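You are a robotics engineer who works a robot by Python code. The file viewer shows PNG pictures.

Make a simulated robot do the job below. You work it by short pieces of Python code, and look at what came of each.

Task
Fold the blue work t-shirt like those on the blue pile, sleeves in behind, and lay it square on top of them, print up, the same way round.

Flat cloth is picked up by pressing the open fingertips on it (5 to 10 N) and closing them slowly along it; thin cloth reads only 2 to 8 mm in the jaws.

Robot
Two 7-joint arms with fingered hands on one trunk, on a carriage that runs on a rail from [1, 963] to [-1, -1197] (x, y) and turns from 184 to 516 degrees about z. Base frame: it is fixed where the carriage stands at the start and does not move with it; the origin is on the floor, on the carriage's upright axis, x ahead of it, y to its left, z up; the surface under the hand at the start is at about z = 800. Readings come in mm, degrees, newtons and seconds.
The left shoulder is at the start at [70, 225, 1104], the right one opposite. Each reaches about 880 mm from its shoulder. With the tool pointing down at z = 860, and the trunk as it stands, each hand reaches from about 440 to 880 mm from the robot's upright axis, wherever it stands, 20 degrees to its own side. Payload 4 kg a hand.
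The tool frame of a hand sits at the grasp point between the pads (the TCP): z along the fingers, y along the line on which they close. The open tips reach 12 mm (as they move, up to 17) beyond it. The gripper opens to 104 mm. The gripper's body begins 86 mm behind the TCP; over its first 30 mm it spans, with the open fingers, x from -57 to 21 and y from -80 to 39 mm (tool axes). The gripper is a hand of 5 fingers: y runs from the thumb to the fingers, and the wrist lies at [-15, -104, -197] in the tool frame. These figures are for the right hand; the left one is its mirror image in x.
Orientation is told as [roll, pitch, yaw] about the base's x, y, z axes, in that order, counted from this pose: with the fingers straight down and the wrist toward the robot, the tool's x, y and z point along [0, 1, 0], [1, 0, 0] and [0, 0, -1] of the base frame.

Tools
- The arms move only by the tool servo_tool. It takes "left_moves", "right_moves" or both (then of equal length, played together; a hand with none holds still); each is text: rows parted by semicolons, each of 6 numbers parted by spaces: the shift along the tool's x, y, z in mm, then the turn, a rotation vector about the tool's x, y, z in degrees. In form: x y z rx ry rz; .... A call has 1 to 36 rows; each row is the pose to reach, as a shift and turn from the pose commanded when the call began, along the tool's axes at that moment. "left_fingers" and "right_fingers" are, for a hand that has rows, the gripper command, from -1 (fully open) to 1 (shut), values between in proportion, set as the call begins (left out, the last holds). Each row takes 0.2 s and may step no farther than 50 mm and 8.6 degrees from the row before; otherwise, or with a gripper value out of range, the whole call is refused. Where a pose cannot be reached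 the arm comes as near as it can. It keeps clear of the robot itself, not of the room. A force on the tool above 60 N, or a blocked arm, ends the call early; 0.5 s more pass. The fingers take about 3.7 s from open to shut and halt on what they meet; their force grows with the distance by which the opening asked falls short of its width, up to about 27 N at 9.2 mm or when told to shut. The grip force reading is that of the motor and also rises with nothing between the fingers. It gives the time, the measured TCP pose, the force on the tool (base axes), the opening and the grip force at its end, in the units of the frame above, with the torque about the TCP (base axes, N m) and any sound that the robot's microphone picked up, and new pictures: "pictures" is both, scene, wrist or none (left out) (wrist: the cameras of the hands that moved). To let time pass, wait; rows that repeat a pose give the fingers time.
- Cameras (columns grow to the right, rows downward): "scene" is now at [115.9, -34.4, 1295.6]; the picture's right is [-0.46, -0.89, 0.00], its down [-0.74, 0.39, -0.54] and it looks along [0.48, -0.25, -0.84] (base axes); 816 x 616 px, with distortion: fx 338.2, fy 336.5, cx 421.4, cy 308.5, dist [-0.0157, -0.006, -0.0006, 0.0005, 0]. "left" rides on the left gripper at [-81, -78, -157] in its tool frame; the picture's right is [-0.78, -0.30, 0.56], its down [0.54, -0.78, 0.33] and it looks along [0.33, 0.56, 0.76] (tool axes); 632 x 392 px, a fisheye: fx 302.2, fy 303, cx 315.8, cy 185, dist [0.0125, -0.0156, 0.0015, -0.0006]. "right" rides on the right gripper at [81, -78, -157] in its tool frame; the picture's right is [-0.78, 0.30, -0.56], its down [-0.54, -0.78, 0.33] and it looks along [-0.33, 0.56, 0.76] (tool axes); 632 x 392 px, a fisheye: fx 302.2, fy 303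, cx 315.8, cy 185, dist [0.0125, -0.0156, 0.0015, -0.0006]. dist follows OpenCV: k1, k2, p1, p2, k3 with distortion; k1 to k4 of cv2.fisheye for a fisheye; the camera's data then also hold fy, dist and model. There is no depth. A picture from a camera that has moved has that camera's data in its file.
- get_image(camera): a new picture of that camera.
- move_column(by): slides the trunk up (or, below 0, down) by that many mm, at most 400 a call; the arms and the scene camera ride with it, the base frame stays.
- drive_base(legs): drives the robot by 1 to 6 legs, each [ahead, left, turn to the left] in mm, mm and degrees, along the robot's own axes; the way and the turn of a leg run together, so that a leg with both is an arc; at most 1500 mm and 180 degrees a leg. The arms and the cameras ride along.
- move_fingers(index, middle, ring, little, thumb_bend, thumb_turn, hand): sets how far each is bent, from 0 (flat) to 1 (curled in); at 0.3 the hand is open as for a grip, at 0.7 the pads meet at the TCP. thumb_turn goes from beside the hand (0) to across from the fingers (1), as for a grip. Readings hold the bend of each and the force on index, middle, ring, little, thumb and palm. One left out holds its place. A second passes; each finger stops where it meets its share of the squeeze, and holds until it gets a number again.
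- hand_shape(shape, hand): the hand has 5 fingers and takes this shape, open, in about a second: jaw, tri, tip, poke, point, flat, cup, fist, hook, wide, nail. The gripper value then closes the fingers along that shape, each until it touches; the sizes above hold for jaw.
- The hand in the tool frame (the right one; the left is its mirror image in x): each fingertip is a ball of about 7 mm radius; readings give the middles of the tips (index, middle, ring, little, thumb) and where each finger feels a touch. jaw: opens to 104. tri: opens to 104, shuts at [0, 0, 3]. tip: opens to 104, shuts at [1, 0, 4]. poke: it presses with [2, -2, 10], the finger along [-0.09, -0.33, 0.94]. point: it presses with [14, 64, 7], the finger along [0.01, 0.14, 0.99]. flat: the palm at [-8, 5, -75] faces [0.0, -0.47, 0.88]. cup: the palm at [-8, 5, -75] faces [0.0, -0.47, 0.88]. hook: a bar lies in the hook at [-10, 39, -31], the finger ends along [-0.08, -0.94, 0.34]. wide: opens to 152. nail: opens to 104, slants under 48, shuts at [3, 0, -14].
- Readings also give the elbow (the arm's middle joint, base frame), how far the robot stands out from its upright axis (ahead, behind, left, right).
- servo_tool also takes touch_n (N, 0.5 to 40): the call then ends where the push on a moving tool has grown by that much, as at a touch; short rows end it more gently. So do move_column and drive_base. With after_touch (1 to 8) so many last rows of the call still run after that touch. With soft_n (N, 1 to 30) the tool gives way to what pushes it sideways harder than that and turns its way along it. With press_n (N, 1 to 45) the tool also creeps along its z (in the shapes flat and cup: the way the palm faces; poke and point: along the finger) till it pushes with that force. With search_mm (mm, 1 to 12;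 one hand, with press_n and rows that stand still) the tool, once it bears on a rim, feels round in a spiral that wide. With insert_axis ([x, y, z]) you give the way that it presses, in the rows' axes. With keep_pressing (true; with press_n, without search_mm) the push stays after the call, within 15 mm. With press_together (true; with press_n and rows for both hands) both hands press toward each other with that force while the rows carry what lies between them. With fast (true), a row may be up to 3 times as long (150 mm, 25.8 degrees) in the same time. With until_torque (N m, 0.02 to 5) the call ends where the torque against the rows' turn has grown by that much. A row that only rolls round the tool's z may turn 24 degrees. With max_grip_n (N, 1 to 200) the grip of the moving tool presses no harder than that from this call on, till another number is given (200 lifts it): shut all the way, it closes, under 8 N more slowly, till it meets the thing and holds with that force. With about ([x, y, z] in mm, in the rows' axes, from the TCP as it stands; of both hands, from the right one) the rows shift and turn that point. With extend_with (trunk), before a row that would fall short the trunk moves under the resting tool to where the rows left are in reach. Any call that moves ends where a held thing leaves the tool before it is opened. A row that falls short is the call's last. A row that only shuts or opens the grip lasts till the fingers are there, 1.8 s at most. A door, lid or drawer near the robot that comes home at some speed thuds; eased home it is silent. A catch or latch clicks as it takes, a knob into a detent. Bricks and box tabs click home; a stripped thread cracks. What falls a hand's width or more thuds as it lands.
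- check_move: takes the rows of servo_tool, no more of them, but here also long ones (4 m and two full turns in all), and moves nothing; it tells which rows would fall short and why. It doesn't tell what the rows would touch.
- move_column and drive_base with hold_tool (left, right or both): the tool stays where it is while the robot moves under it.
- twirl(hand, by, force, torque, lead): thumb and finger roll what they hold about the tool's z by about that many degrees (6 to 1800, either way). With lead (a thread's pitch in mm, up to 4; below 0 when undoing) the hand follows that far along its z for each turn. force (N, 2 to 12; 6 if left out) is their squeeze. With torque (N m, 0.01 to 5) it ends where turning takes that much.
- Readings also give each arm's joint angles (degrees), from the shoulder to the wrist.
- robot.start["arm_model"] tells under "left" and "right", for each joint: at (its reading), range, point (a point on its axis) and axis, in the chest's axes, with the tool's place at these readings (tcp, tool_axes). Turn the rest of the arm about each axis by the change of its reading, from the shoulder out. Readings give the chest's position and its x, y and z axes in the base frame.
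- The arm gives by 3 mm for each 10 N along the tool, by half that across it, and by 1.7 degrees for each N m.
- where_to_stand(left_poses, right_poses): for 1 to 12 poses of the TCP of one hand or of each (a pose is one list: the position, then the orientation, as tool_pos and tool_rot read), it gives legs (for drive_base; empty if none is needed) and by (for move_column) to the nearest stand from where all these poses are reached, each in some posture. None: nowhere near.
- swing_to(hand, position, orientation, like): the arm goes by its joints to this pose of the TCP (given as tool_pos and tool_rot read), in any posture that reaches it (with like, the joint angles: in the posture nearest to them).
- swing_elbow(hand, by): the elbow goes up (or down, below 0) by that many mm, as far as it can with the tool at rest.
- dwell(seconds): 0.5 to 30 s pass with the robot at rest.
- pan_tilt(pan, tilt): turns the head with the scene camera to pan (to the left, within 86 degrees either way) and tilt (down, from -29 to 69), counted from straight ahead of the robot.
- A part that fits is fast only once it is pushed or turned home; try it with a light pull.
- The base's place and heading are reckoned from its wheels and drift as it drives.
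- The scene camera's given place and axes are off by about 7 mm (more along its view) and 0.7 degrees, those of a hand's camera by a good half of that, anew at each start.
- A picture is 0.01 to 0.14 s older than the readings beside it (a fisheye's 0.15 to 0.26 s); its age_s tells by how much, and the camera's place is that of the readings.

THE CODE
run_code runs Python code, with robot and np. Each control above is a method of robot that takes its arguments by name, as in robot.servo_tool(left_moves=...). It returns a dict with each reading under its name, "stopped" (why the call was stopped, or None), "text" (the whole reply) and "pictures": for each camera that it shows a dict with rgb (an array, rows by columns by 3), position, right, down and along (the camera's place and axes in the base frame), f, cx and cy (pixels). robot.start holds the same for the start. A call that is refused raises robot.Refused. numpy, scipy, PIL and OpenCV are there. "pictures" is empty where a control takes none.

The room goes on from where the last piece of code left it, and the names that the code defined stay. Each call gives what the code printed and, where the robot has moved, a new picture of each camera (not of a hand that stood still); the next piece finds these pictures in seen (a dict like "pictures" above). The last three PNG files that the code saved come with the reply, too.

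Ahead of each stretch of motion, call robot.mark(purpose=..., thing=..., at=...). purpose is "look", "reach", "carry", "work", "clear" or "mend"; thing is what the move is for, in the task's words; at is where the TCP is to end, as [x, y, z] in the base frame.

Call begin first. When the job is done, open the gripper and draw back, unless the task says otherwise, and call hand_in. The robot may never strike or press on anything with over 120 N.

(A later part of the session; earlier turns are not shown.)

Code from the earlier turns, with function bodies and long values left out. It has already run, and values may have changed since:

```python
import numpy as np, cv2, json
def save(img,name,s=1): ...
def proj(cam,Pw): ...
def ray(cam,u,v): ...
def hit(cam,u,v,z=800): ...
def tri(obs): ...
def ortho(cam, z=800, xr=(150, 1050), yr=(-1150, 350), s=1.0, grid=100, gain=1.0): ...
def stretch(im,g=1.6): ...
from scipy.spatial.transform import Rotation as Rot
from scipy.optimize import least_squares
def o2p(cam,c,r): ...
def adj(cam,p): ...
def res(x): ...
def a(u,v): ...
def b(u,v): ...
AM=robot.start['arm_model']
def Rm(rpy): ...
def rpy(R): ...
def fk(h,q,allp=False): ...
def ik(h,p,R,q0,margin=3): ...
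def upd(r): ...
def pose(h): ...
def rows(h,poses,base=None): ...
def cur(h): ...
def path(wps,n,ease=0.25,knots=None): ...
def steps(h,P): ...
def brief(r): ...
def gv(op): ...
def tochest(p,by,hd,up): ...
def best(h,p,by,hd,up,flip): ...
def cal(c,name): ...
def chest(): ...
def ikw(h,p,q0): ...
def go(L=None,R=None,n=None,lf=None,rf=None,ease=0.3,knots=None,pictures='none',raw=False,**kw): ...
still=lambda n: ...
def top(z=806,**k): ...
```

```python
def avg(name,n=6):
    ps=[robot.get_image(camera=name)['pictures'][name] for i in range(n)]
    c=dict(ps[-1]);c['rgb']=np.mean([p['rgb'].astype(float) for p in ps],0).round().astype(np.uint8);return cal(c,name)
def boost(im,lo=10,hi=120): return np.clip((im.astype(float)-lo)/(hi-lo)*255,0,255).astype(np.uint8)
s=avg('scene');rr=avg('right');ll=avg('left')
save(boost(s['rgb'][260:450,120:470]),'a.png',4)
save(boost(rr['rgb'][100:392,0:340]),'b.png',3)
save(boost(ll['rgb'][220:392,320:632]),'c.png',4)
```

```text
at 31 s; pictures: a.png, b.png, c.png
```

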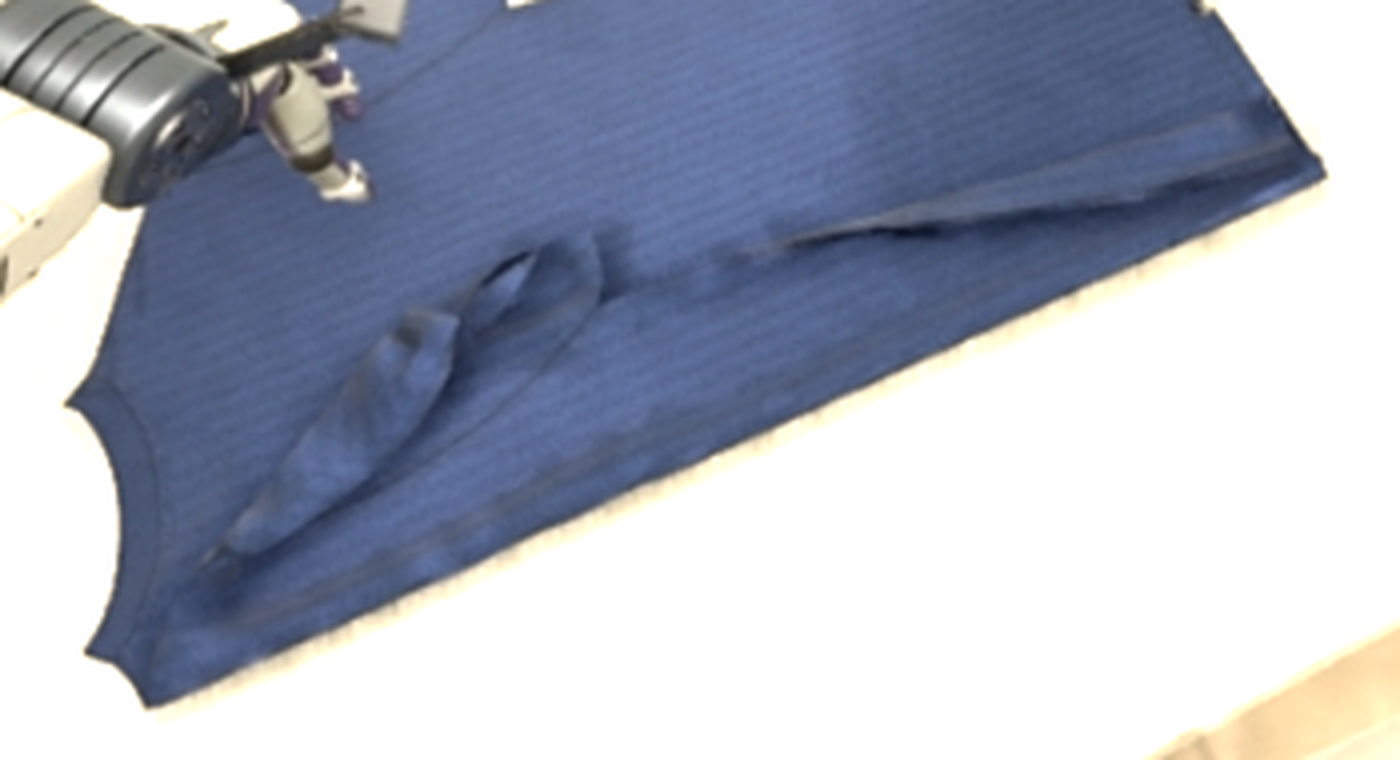

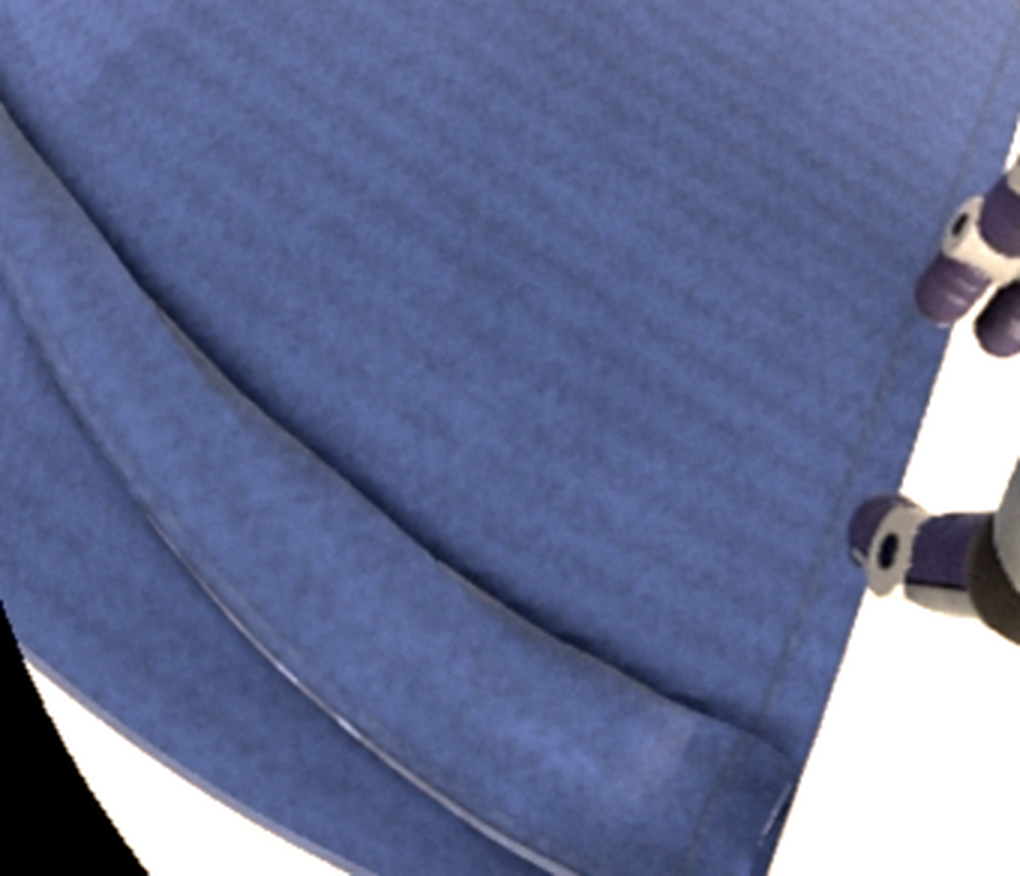

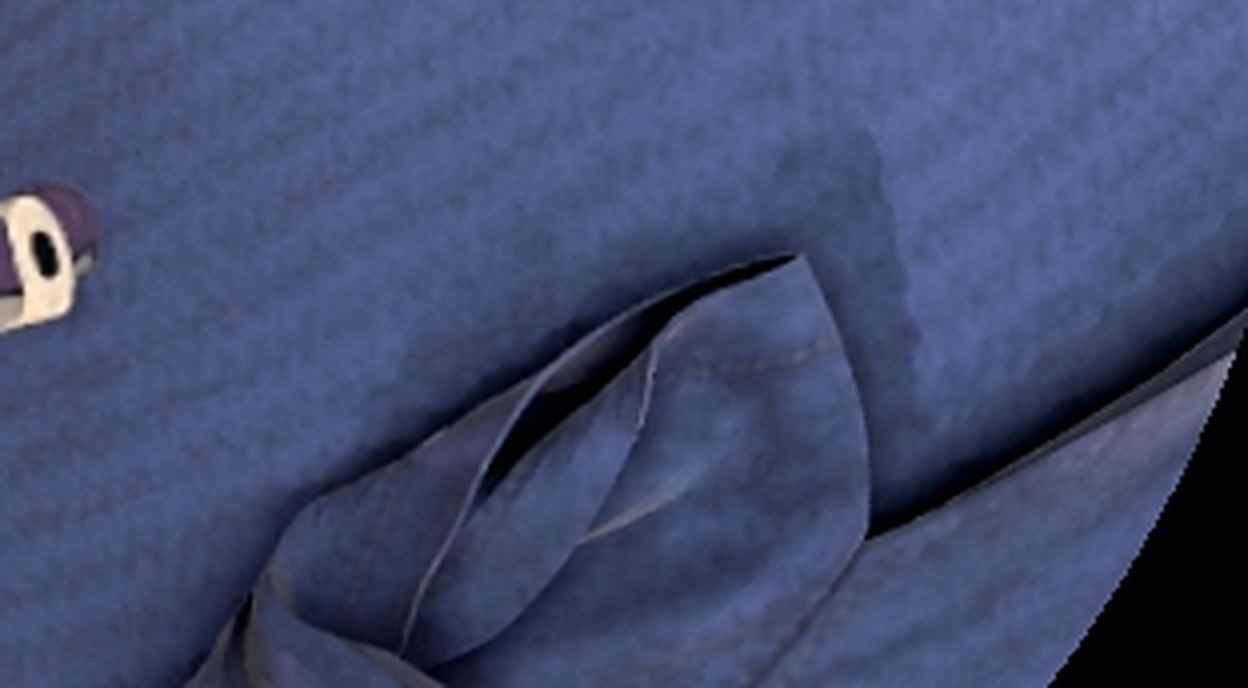

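```python
for xx,zz,pt in [(310,1000,15),(330,1000,20),(350,1000,15),(300,960,20)]:
    Lp=[[600,0,890,0,0,0],[496,48,830,0,0,0],[400,48,900,0,pt/2,0],[xx,48,zz,0,pt,0],[430,48,1030,0,pt,0],[650,48,840,0,30,0]]
    Rp=[[560,-545,890,0,0,0],[496,-545,830,0,0,0],[400,-545,900,0,pt/2,0],[xx,-545,zz,0,pt,0],[430,-545,1030,0,pt,0],[650,-545,840,0,30,0]]
    print(xx,zz,pt,[l for l in robot.check_move(left_moves=rows('left',Lp),right_moves=rows('right',Rp))['text'].split('\n') if 'fingertips' not in l])
def best2(h,p,by,hd,up,j2=-15):
    pc,Rc_,Rz=tochest(p,by,hd,up)
    rg=np.array(AM[h]['range']);mid=rg.mean(1);half=(rg[:,1]-rg[:,0])/2
    lo=rg[:,0].copy();hi=rg[:,1].copy();lo[1]=j2;hi[5]=0
    bv=None
    for q0 in [[45,45,-70,110,20,-60,60],[20,30,-30,110,20,-60,20]]:
        def f(q):
            pp,RR=fk(h,q)
            return np.r_[pp-pc,Rot.from_matrix(RR@Rc_.T).as_rotvec()*200,((q-mid)/half)**4*1.0]
        o=least_squares(f,np.clip(q0,lo+1,hi-1),bounds=(lo,hi),max_nfev=80)
        if bv is None or o.cost<bv.cost: bv=o
    q=bv.x
    return np.round(q).astype(int),round(np.linalg.norm(bv.fun[:6]),1),int(np.min(half-np.abs(q-mid)))
for xs in [455,500]:
  for hd,by in [(20,-400),(30,-420),(30,-480),(40,-520),(45,-580)]:
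    print(xs,hd,by,'L',*best2('left',[xs,-230,818,0,0,90],by,hd,200),'| R',*best2('right',[xs+213,-230,818,0,0,90],by,hd,200))
```

```text
310 1000 15 ['left hand would fall short: row 4 (row 4: joint 4 at its end (1 is at the shoulder); short by 7.0 mm and 0.0 degrees; another posture of the arm reaches the last pose; with extend_with the robot looks for a place from which the rows are in reach)', 'right hand would fall short: row 4 (row 4: joint 4 at its end (1 is at the shoulder); short by 37.0 mm and 2.0 degrees; another posture of the arm reaches the last pose; with extend_with the robot looks for a place from which the rows are in reach)']
330 1000 20 ['every row is in reach']
350 1000 15 ['every row is in reach']
300 960 20 ['right hand would fall short: row 4 (row 4: joint 4 at its end (1 is at the shoulder); short by 5.0 mm and 0.0 degrees; another posture of the arm reaches the last pose; with extend_with the robot looks for a place from which the rows are in reach)']
455 20 -400 L [  23  -12  -45   70  -27 -109  108] 0.0 5 | R [ 62  -2 -55   8  92 -54 -82] 1.4 5
455 30 -420 L [  56  -10  -98   61   36 -102  139] 0.0 13 | R [ 50  18 -48  39  80 -54 -63] 0.0 36
455 30 -480 L [ 58  -2 -99  66  37 -99 137] 0.0 16 | R [ 60   3 -47  11  84 -51 -75] 0.2 8
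455 40 -520 L [ 54 -11 -91  54  25 -95 123] 0.0 12 | R [ 52  18 -45  32  78 -51 -60] 0.0 29
455 45 -580 L [ 54 -13 -88  47  22 -88 114] 0.0 9 | R [ 58  12 -39  15  77 -49 -67] 0.0 13
500 20 -400 L [  50   -6  -82   57   24 -105  134] 0.0 10 | R [ 62  -1 -48   7  85 -51 -84] 28.3 4
500 30 -420 L [ 54 -15 -90  49  28 -97 130] 6.3 8 | R [ 62   8 -42   7  85 -54 -84] 7.9 5
500 30 -480 L [ 56 -10 -91  50  31 -95 128] 0.0 13 | R [ 62   3 -45   7  84 -48 -79] 25.8 4
500 40 -520 L [ 55 -15 -90  45  26 -88 120] 15.1 8 | R [ 62  11 -42   7  85 -49 -78] 13.7 5
500 45 -580 L [ 57 -15 -90  42  26 -81 114] 23.4 8 | R [ 62  12 -51   7  93 -45 -74] 23.3 4
at 31 s; pictures: scene
```

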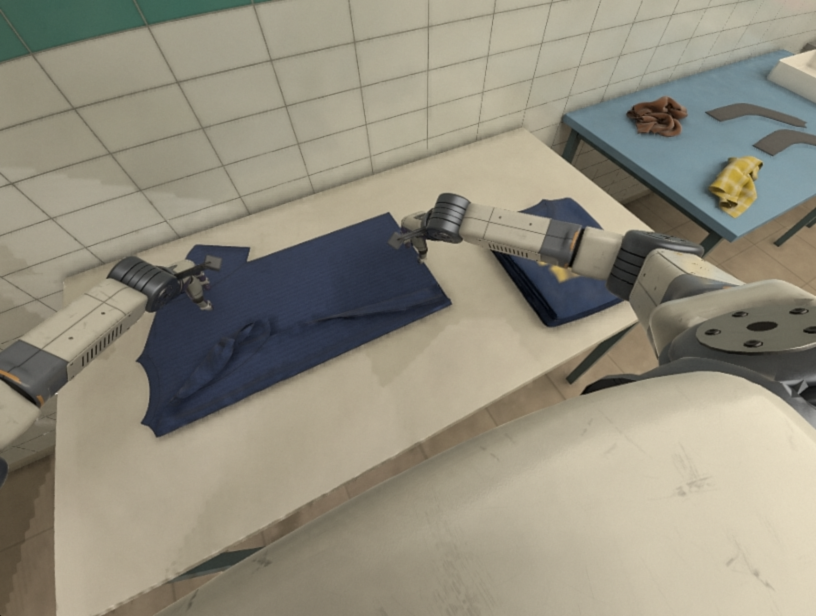

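```python
robot.mark(purpose='reach',thing='folded near edge of the blue t-shirt, at shoulder and hem',at=[496,48,815])
r=go(L=[[600,5,885,0,0,0],[496,48,846,0,0,0]],R=[[550,-548,872,0,0,0],[496,-545,846,0,0,0]],n=11,lf=gv(43),rf=gv(43),pictures='none')
rr=avg('right',3);ll=avg('left',3)
save(ortho(ll,z=810,xr=(400,700),yr=(-200,160),s=2.5,grid=50,gain=1.8),'o1.png')
save(ortho(rr,z=810,xr=(400,700),yr=(-650,-290),s=2.5,grid=50,gain=1.8),'o2.png')
```

```text
t 33.9 stopped None
left [495.9, 47.2, 846.2] [0.0, 0.1, 0.2] F [0.2, -0.2, 0.2] open 42.8 grip 0.0 ff [0.0, 0.0, 0.0, 0.1, 0.0, 0.0]
   q [51.3, 66.1, -89.8, 106.0, 22.1, -42.0, 73.0] elbow [188.0, 250.0, 1204.0]
right [495.9, -544.6, 845.9] [-0.1, 0.1, 0.0] F [0.0, -0.1, 0.0] open 42.6 grip 0.0 ff [0.1, 0.0, 0.1, 0.1, 0.0, 0.0]
   q [25.4, 56.2, -57.1, 109.1, 19.4, -55.4, 60.5] elbow [169.0, -776.0, 1123.0]
chest [-0.4, -278.5, 1301.8] robot [1.2, -279.1, 0.4]
at 34 s; pictures: scene, right, left, o1.png, o2.png
```

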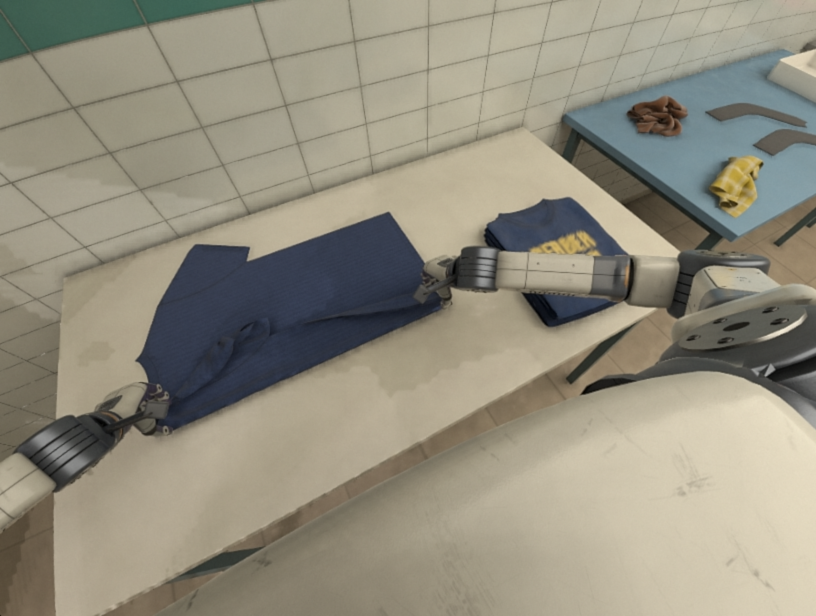

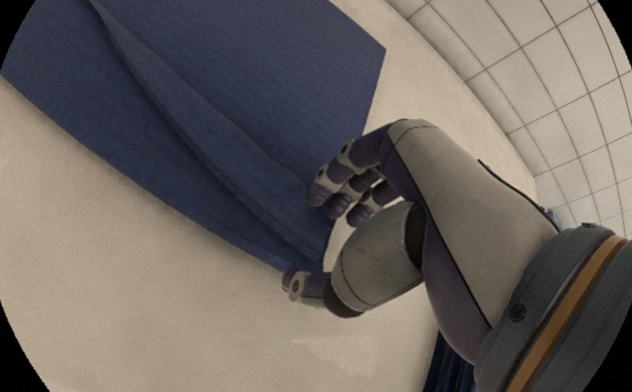

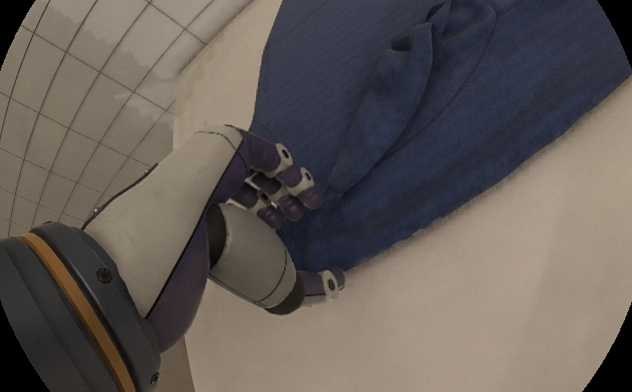

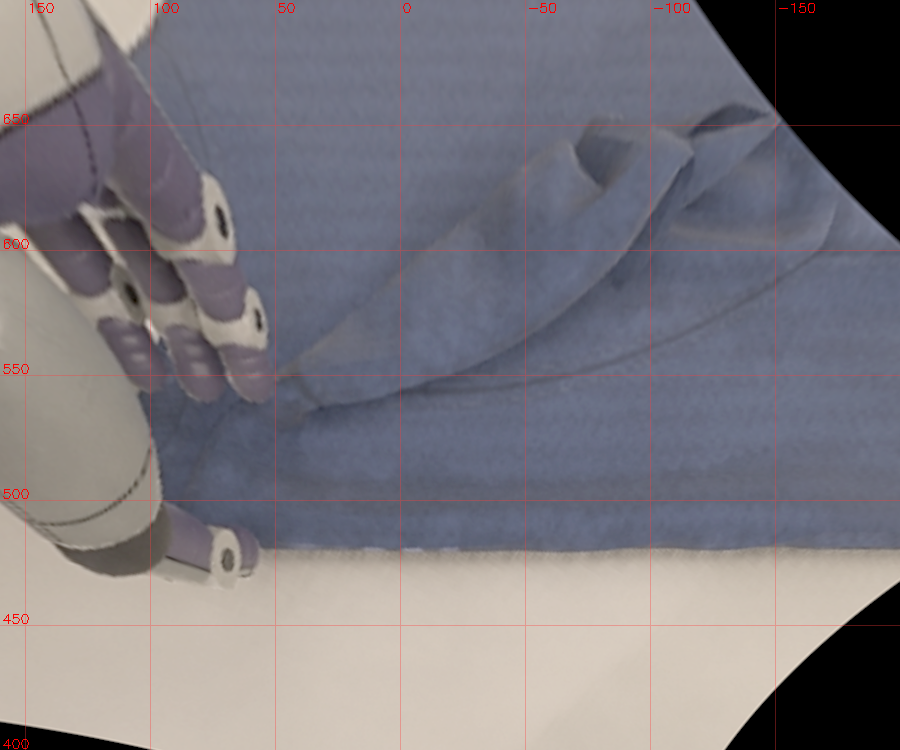

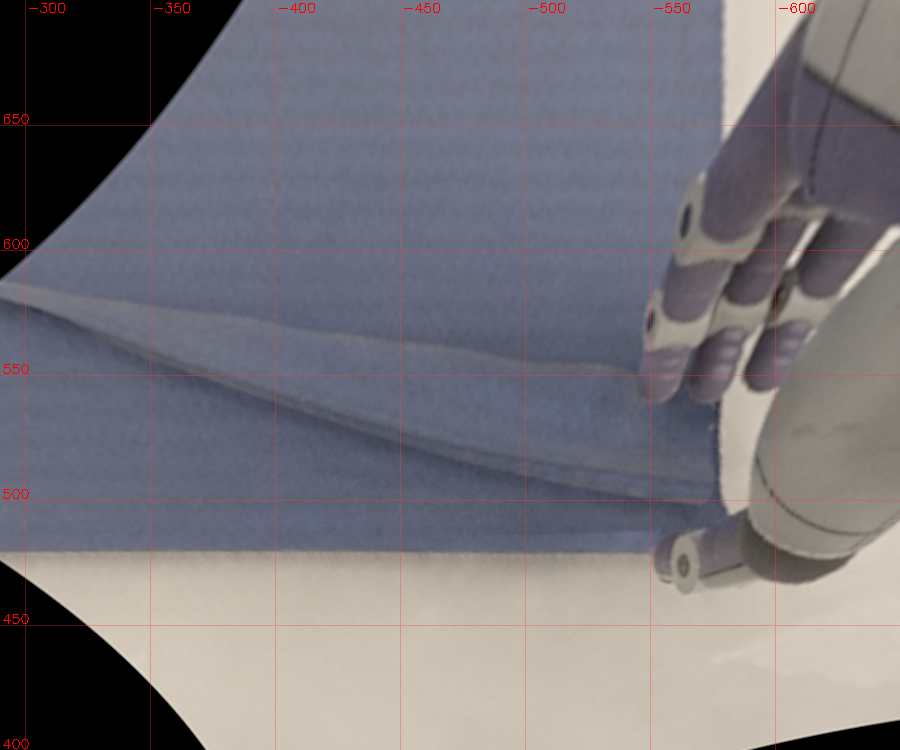

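```python
r=go(L=[[497,48,819,0,-1,0]],R=[[497,-545,819,0,-1,0]],n=4,ease=0.4)
r=upd(robot.servo_tool(left_moves=still(5),right_moves=still(5),press_n=7));brief(r);print(r['left_ft_torque'],r['right_ft_torque'])
if r['stopped'] is None and min(r['left_wrist_force'][2],r['right_wrist_force'][2])>4:
    r=upd(robot.servo_tool(left_moves=still(9),right_moves=still(9),left_fingers=1,right_fingers=1,press_n=7));brief(r)
    print(r['left_fingertips'],r['right_fingertips'])
rr=avg('right',3);ll=avg('left',3)
save(boost(rr['rgb'][130:330,170:420]),'a.png',4)
save(boost(ll['rgb'][130:330,220:470]),'b.png',4)
top(z=805)
```

```text
t 35.0 stopped None
left [496.7, 48.5, 819.5] [0.1, -1.0, 0.1] F [-0.2, -0.3, 0.4] open 42.8 grip 0.1 ff [0.0, 0.1, 0.0, 0.0, 0.0, 0.0]
   q [47.5, 64.0, -89.1, 102.2, 16.5, -39.4, 76.5] elbow [190.0, 244.0, 1189.0]
right [496.5, -545.1, 819.2] [-0.1, -1.0, 0.0] F [0.0, 0.1, 0.8] open 42.6 grip 0.1 ff [0.0, 0.1, 0.0, 0.0, 0.0, 0.1]
   q [23.0, 54.2, -57.3, 105.4, 15.1, -51.9, 61.9] elbow [165.0, -769.0, 1110.0]
chest [-0.5, -278.5, 1301.8] robot [1.2, -279.1, 0.4]
t 36.3 stopped None
left [497.3, 48.4, 814.1] [0.0, -1.5, 0.1] F [-0.4, 0.7, 5.8] open 43.2 grip 0.1 ff [0.1, 0.0, 0.0, 0.1, 0.0, 0.0]
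   q [46.5, 63.4, -88.6, 101.2, 15.0, -38.7, 77.5] elbow [190.0, 242.0, 1185.0]
right [497.7, -545.7, 815.8] [-0.2, -1.5, -0.1] F [0.0, -1.6, 7.2] open 43.0 grip 0.1 ff [0.0, 0.1, 0.1, 0.0, 0.0, 0.0]
   q [22.6, 53.7, -57.2, 104.5, 14.0, -51.3, 62.2] elbow [165.0, -767.0, 1108.0]
chest [-2.1, -278.7, 1301.9] robot [1.2, -279.1, 0.4]
[-0.07, -0.18, -0.02] [-0.03, -0.2, -0.04]
t 40.4 stopped None
left [497.6, 47.7, 815.6] [0.2, -1.3, 0.1] F [0.7, -0.7, 6.9] open 0.0 grip 27.4 ff [0.0, 0.0, 0.0, 0.0, 0.1, 0.0]
   q [46.8, 63.3, -88.7, 101.4, 15.4, -39.3, 77.0] elbow [191.0, 242.0, 1185.0]
right [497.2, -544.2, 817.0] [-0.1, -1.3, 0.0] F [-1.1, 1.6, 6.7] open 0.0 grip 27.1 ff [0.1, 0.0, 0.0, 0.0, 0.0, 0.1]
   q [22.7, 53.7, -57.2, 104.8, 14.4, -51.5, 62.0] elbow [165.0, -767.0, 1108.0]
chest [-2.1, -278.5, 1301.8] robot [1.2, -279.1, 0.4]
[[-7.2, 6.8, 4.0], [11.2, 6.2, 5.2], [28.1, -0.4, -0.9], [42.9, 1.8, -12.1], [-0.6, -8.2, 3.5]] [[5.3, 4.8, 3.3], [-12.1, 12.1, 3.7], [-27.5, 4.6, 1.0], [-42.4, 5.1, -12.4], [-6.4, -3.2, 1.9]]
at 40 s; pictures: scene, right, left, a.png, b.png, o1.png
```

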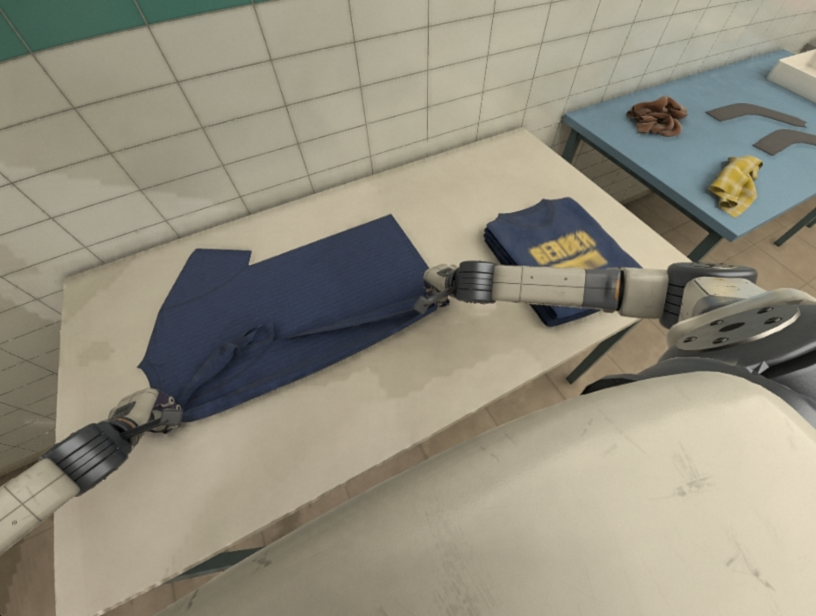

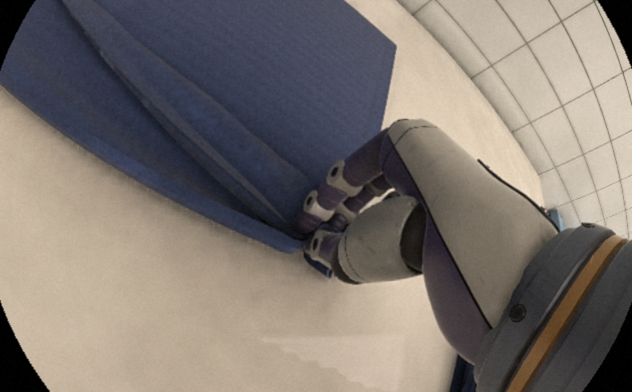

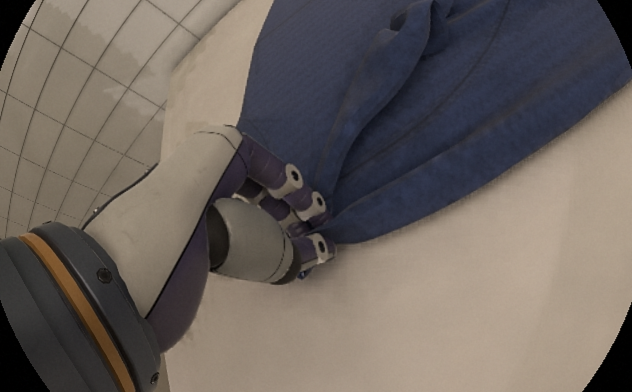

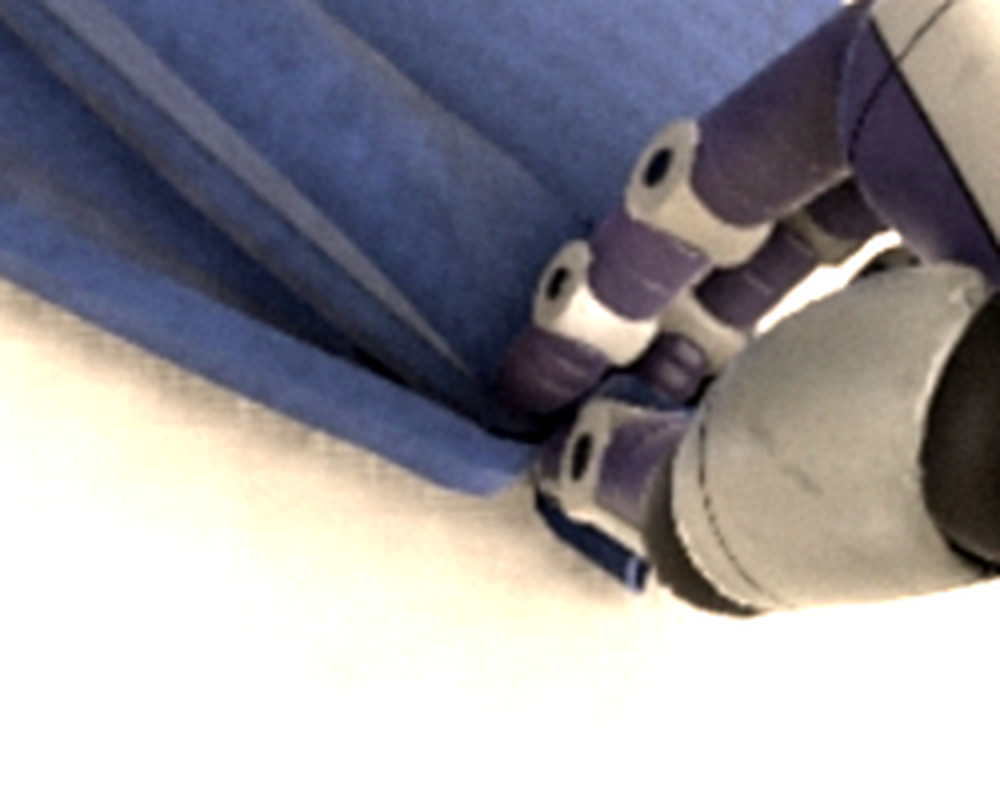

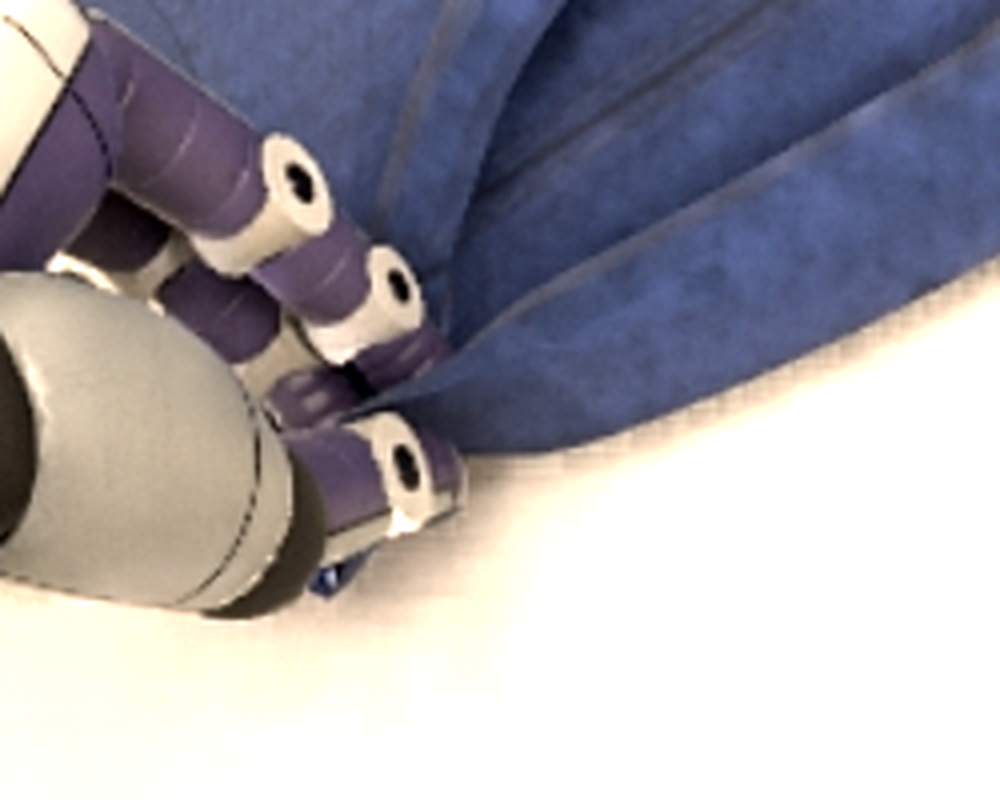

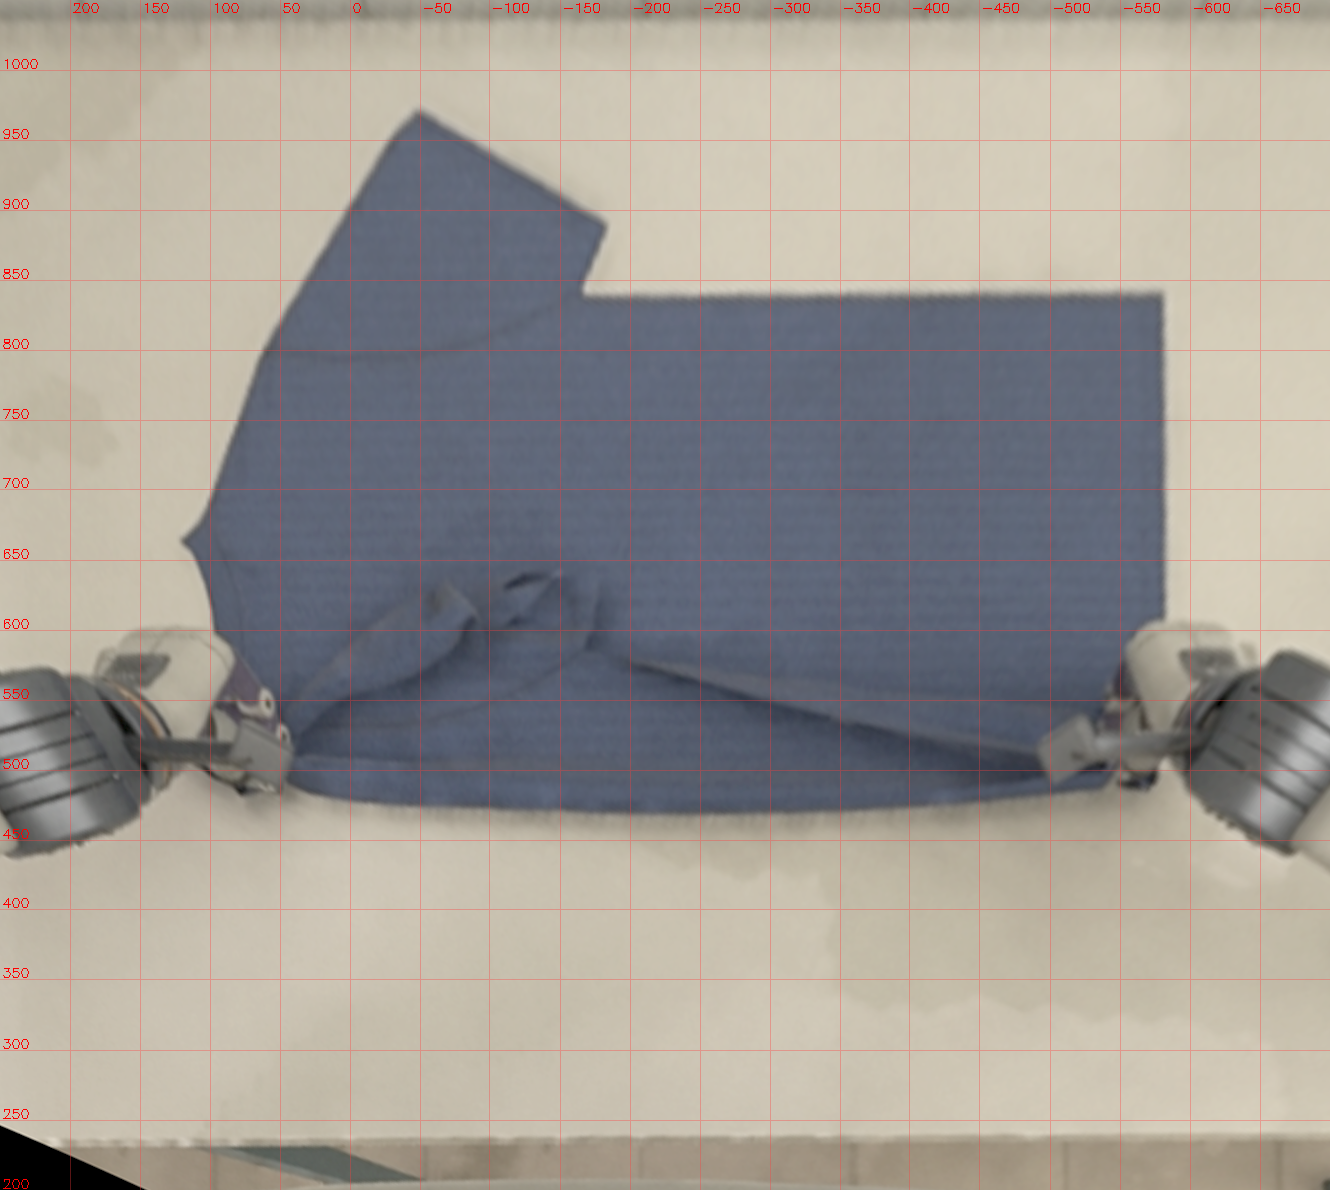

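```python
robot.mark(purpose='work',thing='draw the blue t-shirt nearer and turn its body over onto the far side',at=[330,50,1000])
r=go(L=[[487,49,842,0,1,0],[420,50,895,0,9,0]],R=[[487,-545,842,0,1,0],[420,-546,895,0,9,0]],n=9,ease=0.3,pictures='both')
top(z=803)
```

```text
t 42.7 stopped None
left [419.7, 50.3, 891.2] [0.0, 9.5, 0.1] F [-0.1, -1.6, -0.4] open 0.0 grip 26.7 ff [0.1, 0.0, 0.0, 0.0, 0.0, 0.0]
   q [53.8, 76.1, -88.9, 120.2, 36.6, -50.4, 64.2] elbow [148.0, 273.0, 1242.0]
right [420.6, -546.5, 891.2] [0.2, 9.4, 0.0] F [0.2, 2.0, -0.1] open 0.0 grip 27.6 ff [0.1, 0.0, 0.0, 0.0, 0.1, 0.0]
   q [24.4, 65.1, -54.8, 123.6, 31.6, -65.7, 60.2] elbow [148.0, -804.0, 1163.0]
chest [-0.4, -278.5, 1301.8] robot [1.2, -279.1, 0.4]
at 43 s; pictures: scene, right, left, o1.png
```

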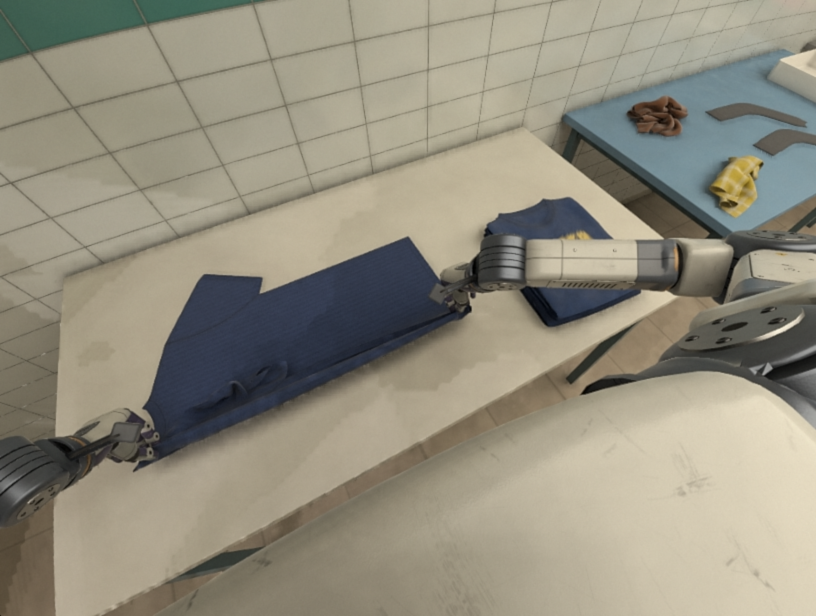

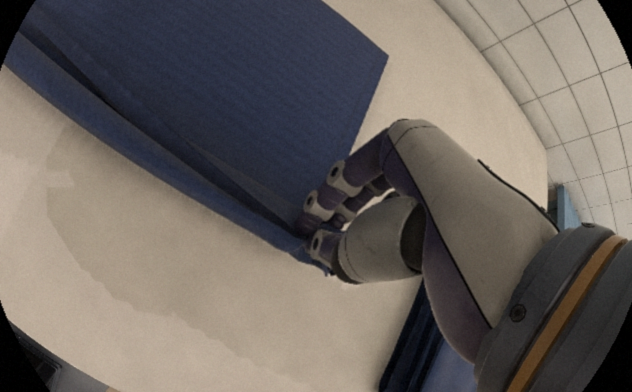

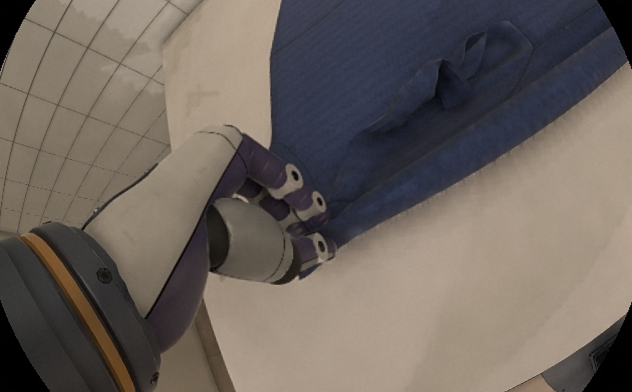

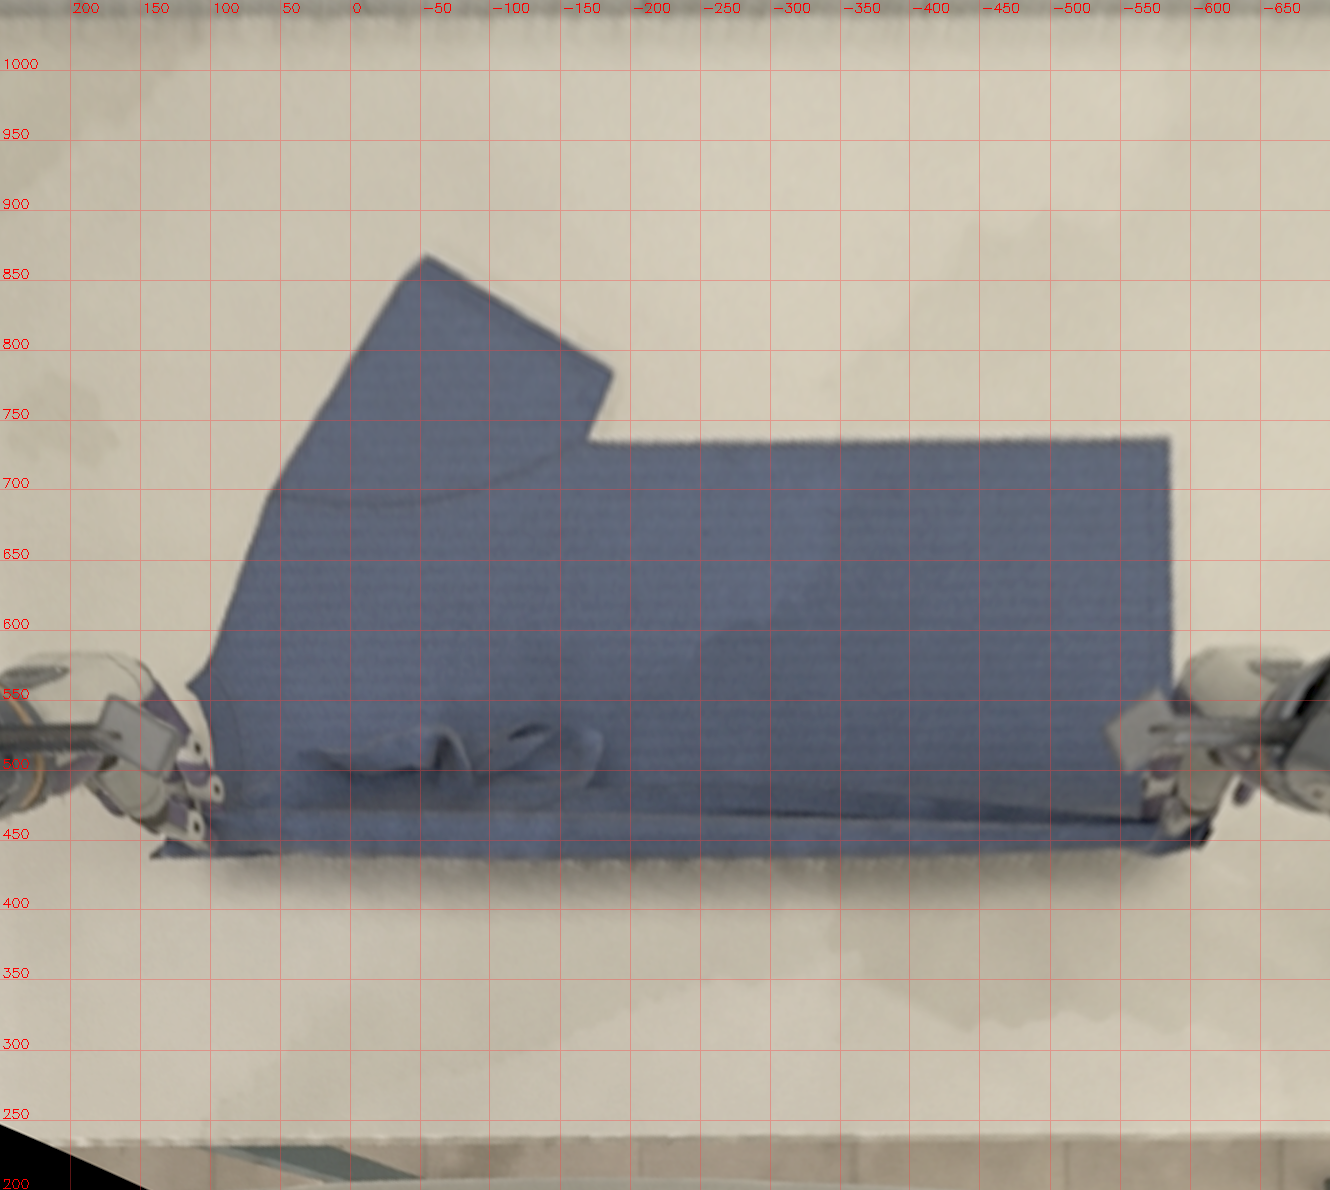

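```python
def chk(L,R): return [l for l in robot.check_move(left_moves=rows('left',L),right_moves=rows('right',R))['text'].split('\n') if 'fingertips' not in l]
Lw=[[365,48,945,0,18,0],[326,47,1012,0,26,0]];Rw=[[365,-545,945,0,18,0],[326,-544,1012,0,26,0]]
c=chk(Lw,Rw);print(c)
if 'every row' in c[0]:
    r=go(L=Lw,R=Rw,n=11,ease=0.3,pictures='both')
    top(z=803)
```

```text
['every row is in reach']
t 45.8 stopped None
left [325.7, 46.7, 1011.8] [0.0, 25.6, 0.0] F [-0.3, -0.8, -0.8] open 0.0 grip 27.4 ff [0.0, 0.1, 0.1, 0.1, 0.0, 0.1]
   q [63.9, 88.2, -79.1, 136.5, 69.4, -72.9, 51.0] elbow [95.0, 286.0, 1293.0]
right [325.5, -543.9, 1011.7] [-0.2, 25.7, -0.1] F [0.3, 1.0, -0.4] open 0.0 grip 27.2 ff [0.0, 0.1, 0.0, 0.0, 0.1, 0.0]
   q [35.6, 75.1, -48.0, 140.5, 63.6, -86.7, 60.6] elbow [143.0, -828.0, 1228.0]
chest [-0.4, -278.5, 1303.3] robot [1.2, -279.1, 0.4]
at 46 s; pictures: scene, right, left, o1.png
```

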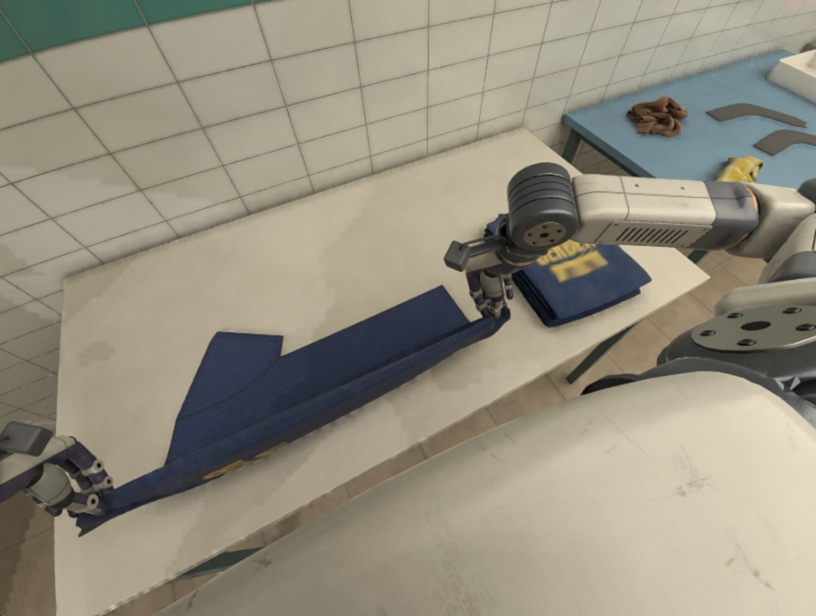

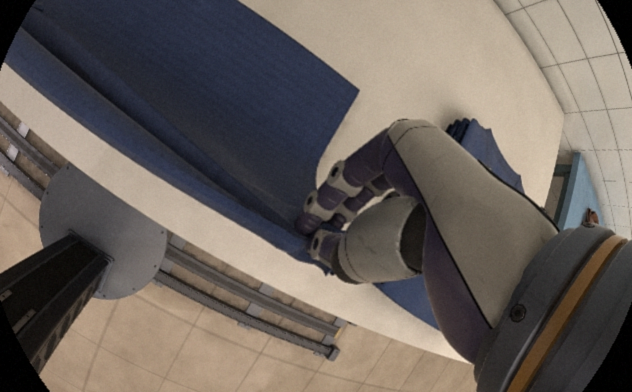

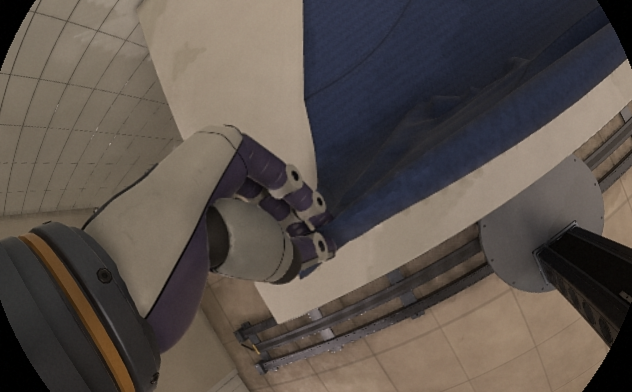

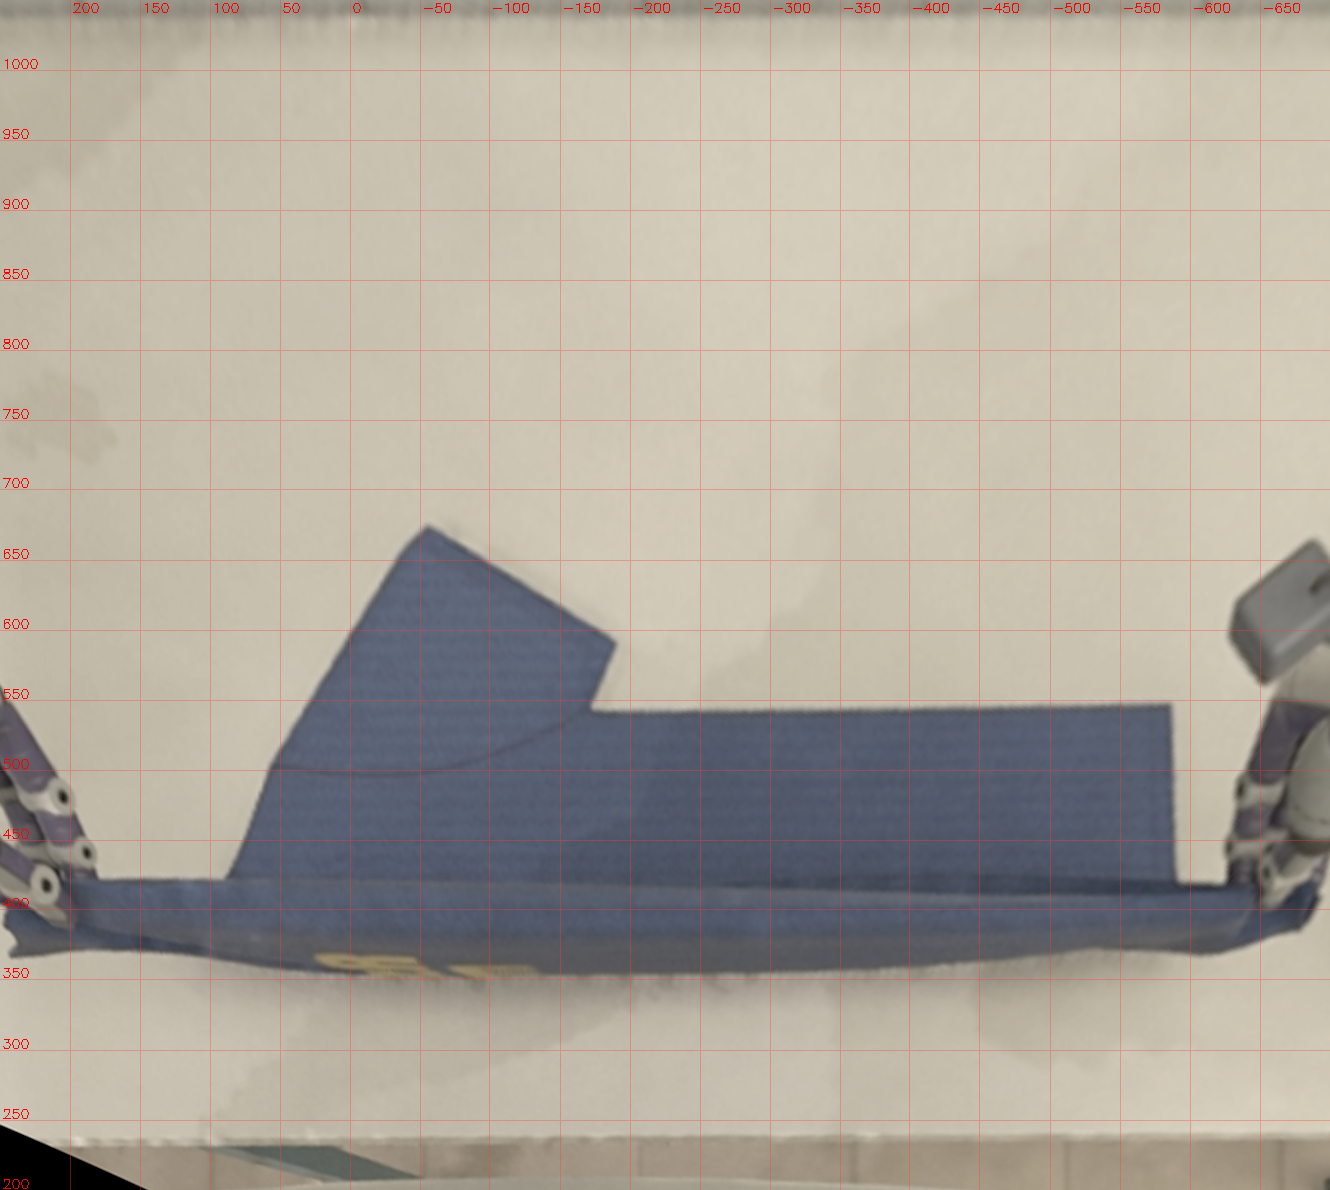

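```python
rr=avg('right',6);ll=avg('left',6)
save(boost(rr['rgb'][0:300,0:380],10,100),'a.png',3)
save(boost(ll['rgb'][0:300,270:632],10,100),'b.png',3)
```

```text
at 46 s; pictures: a.png, b.png
```

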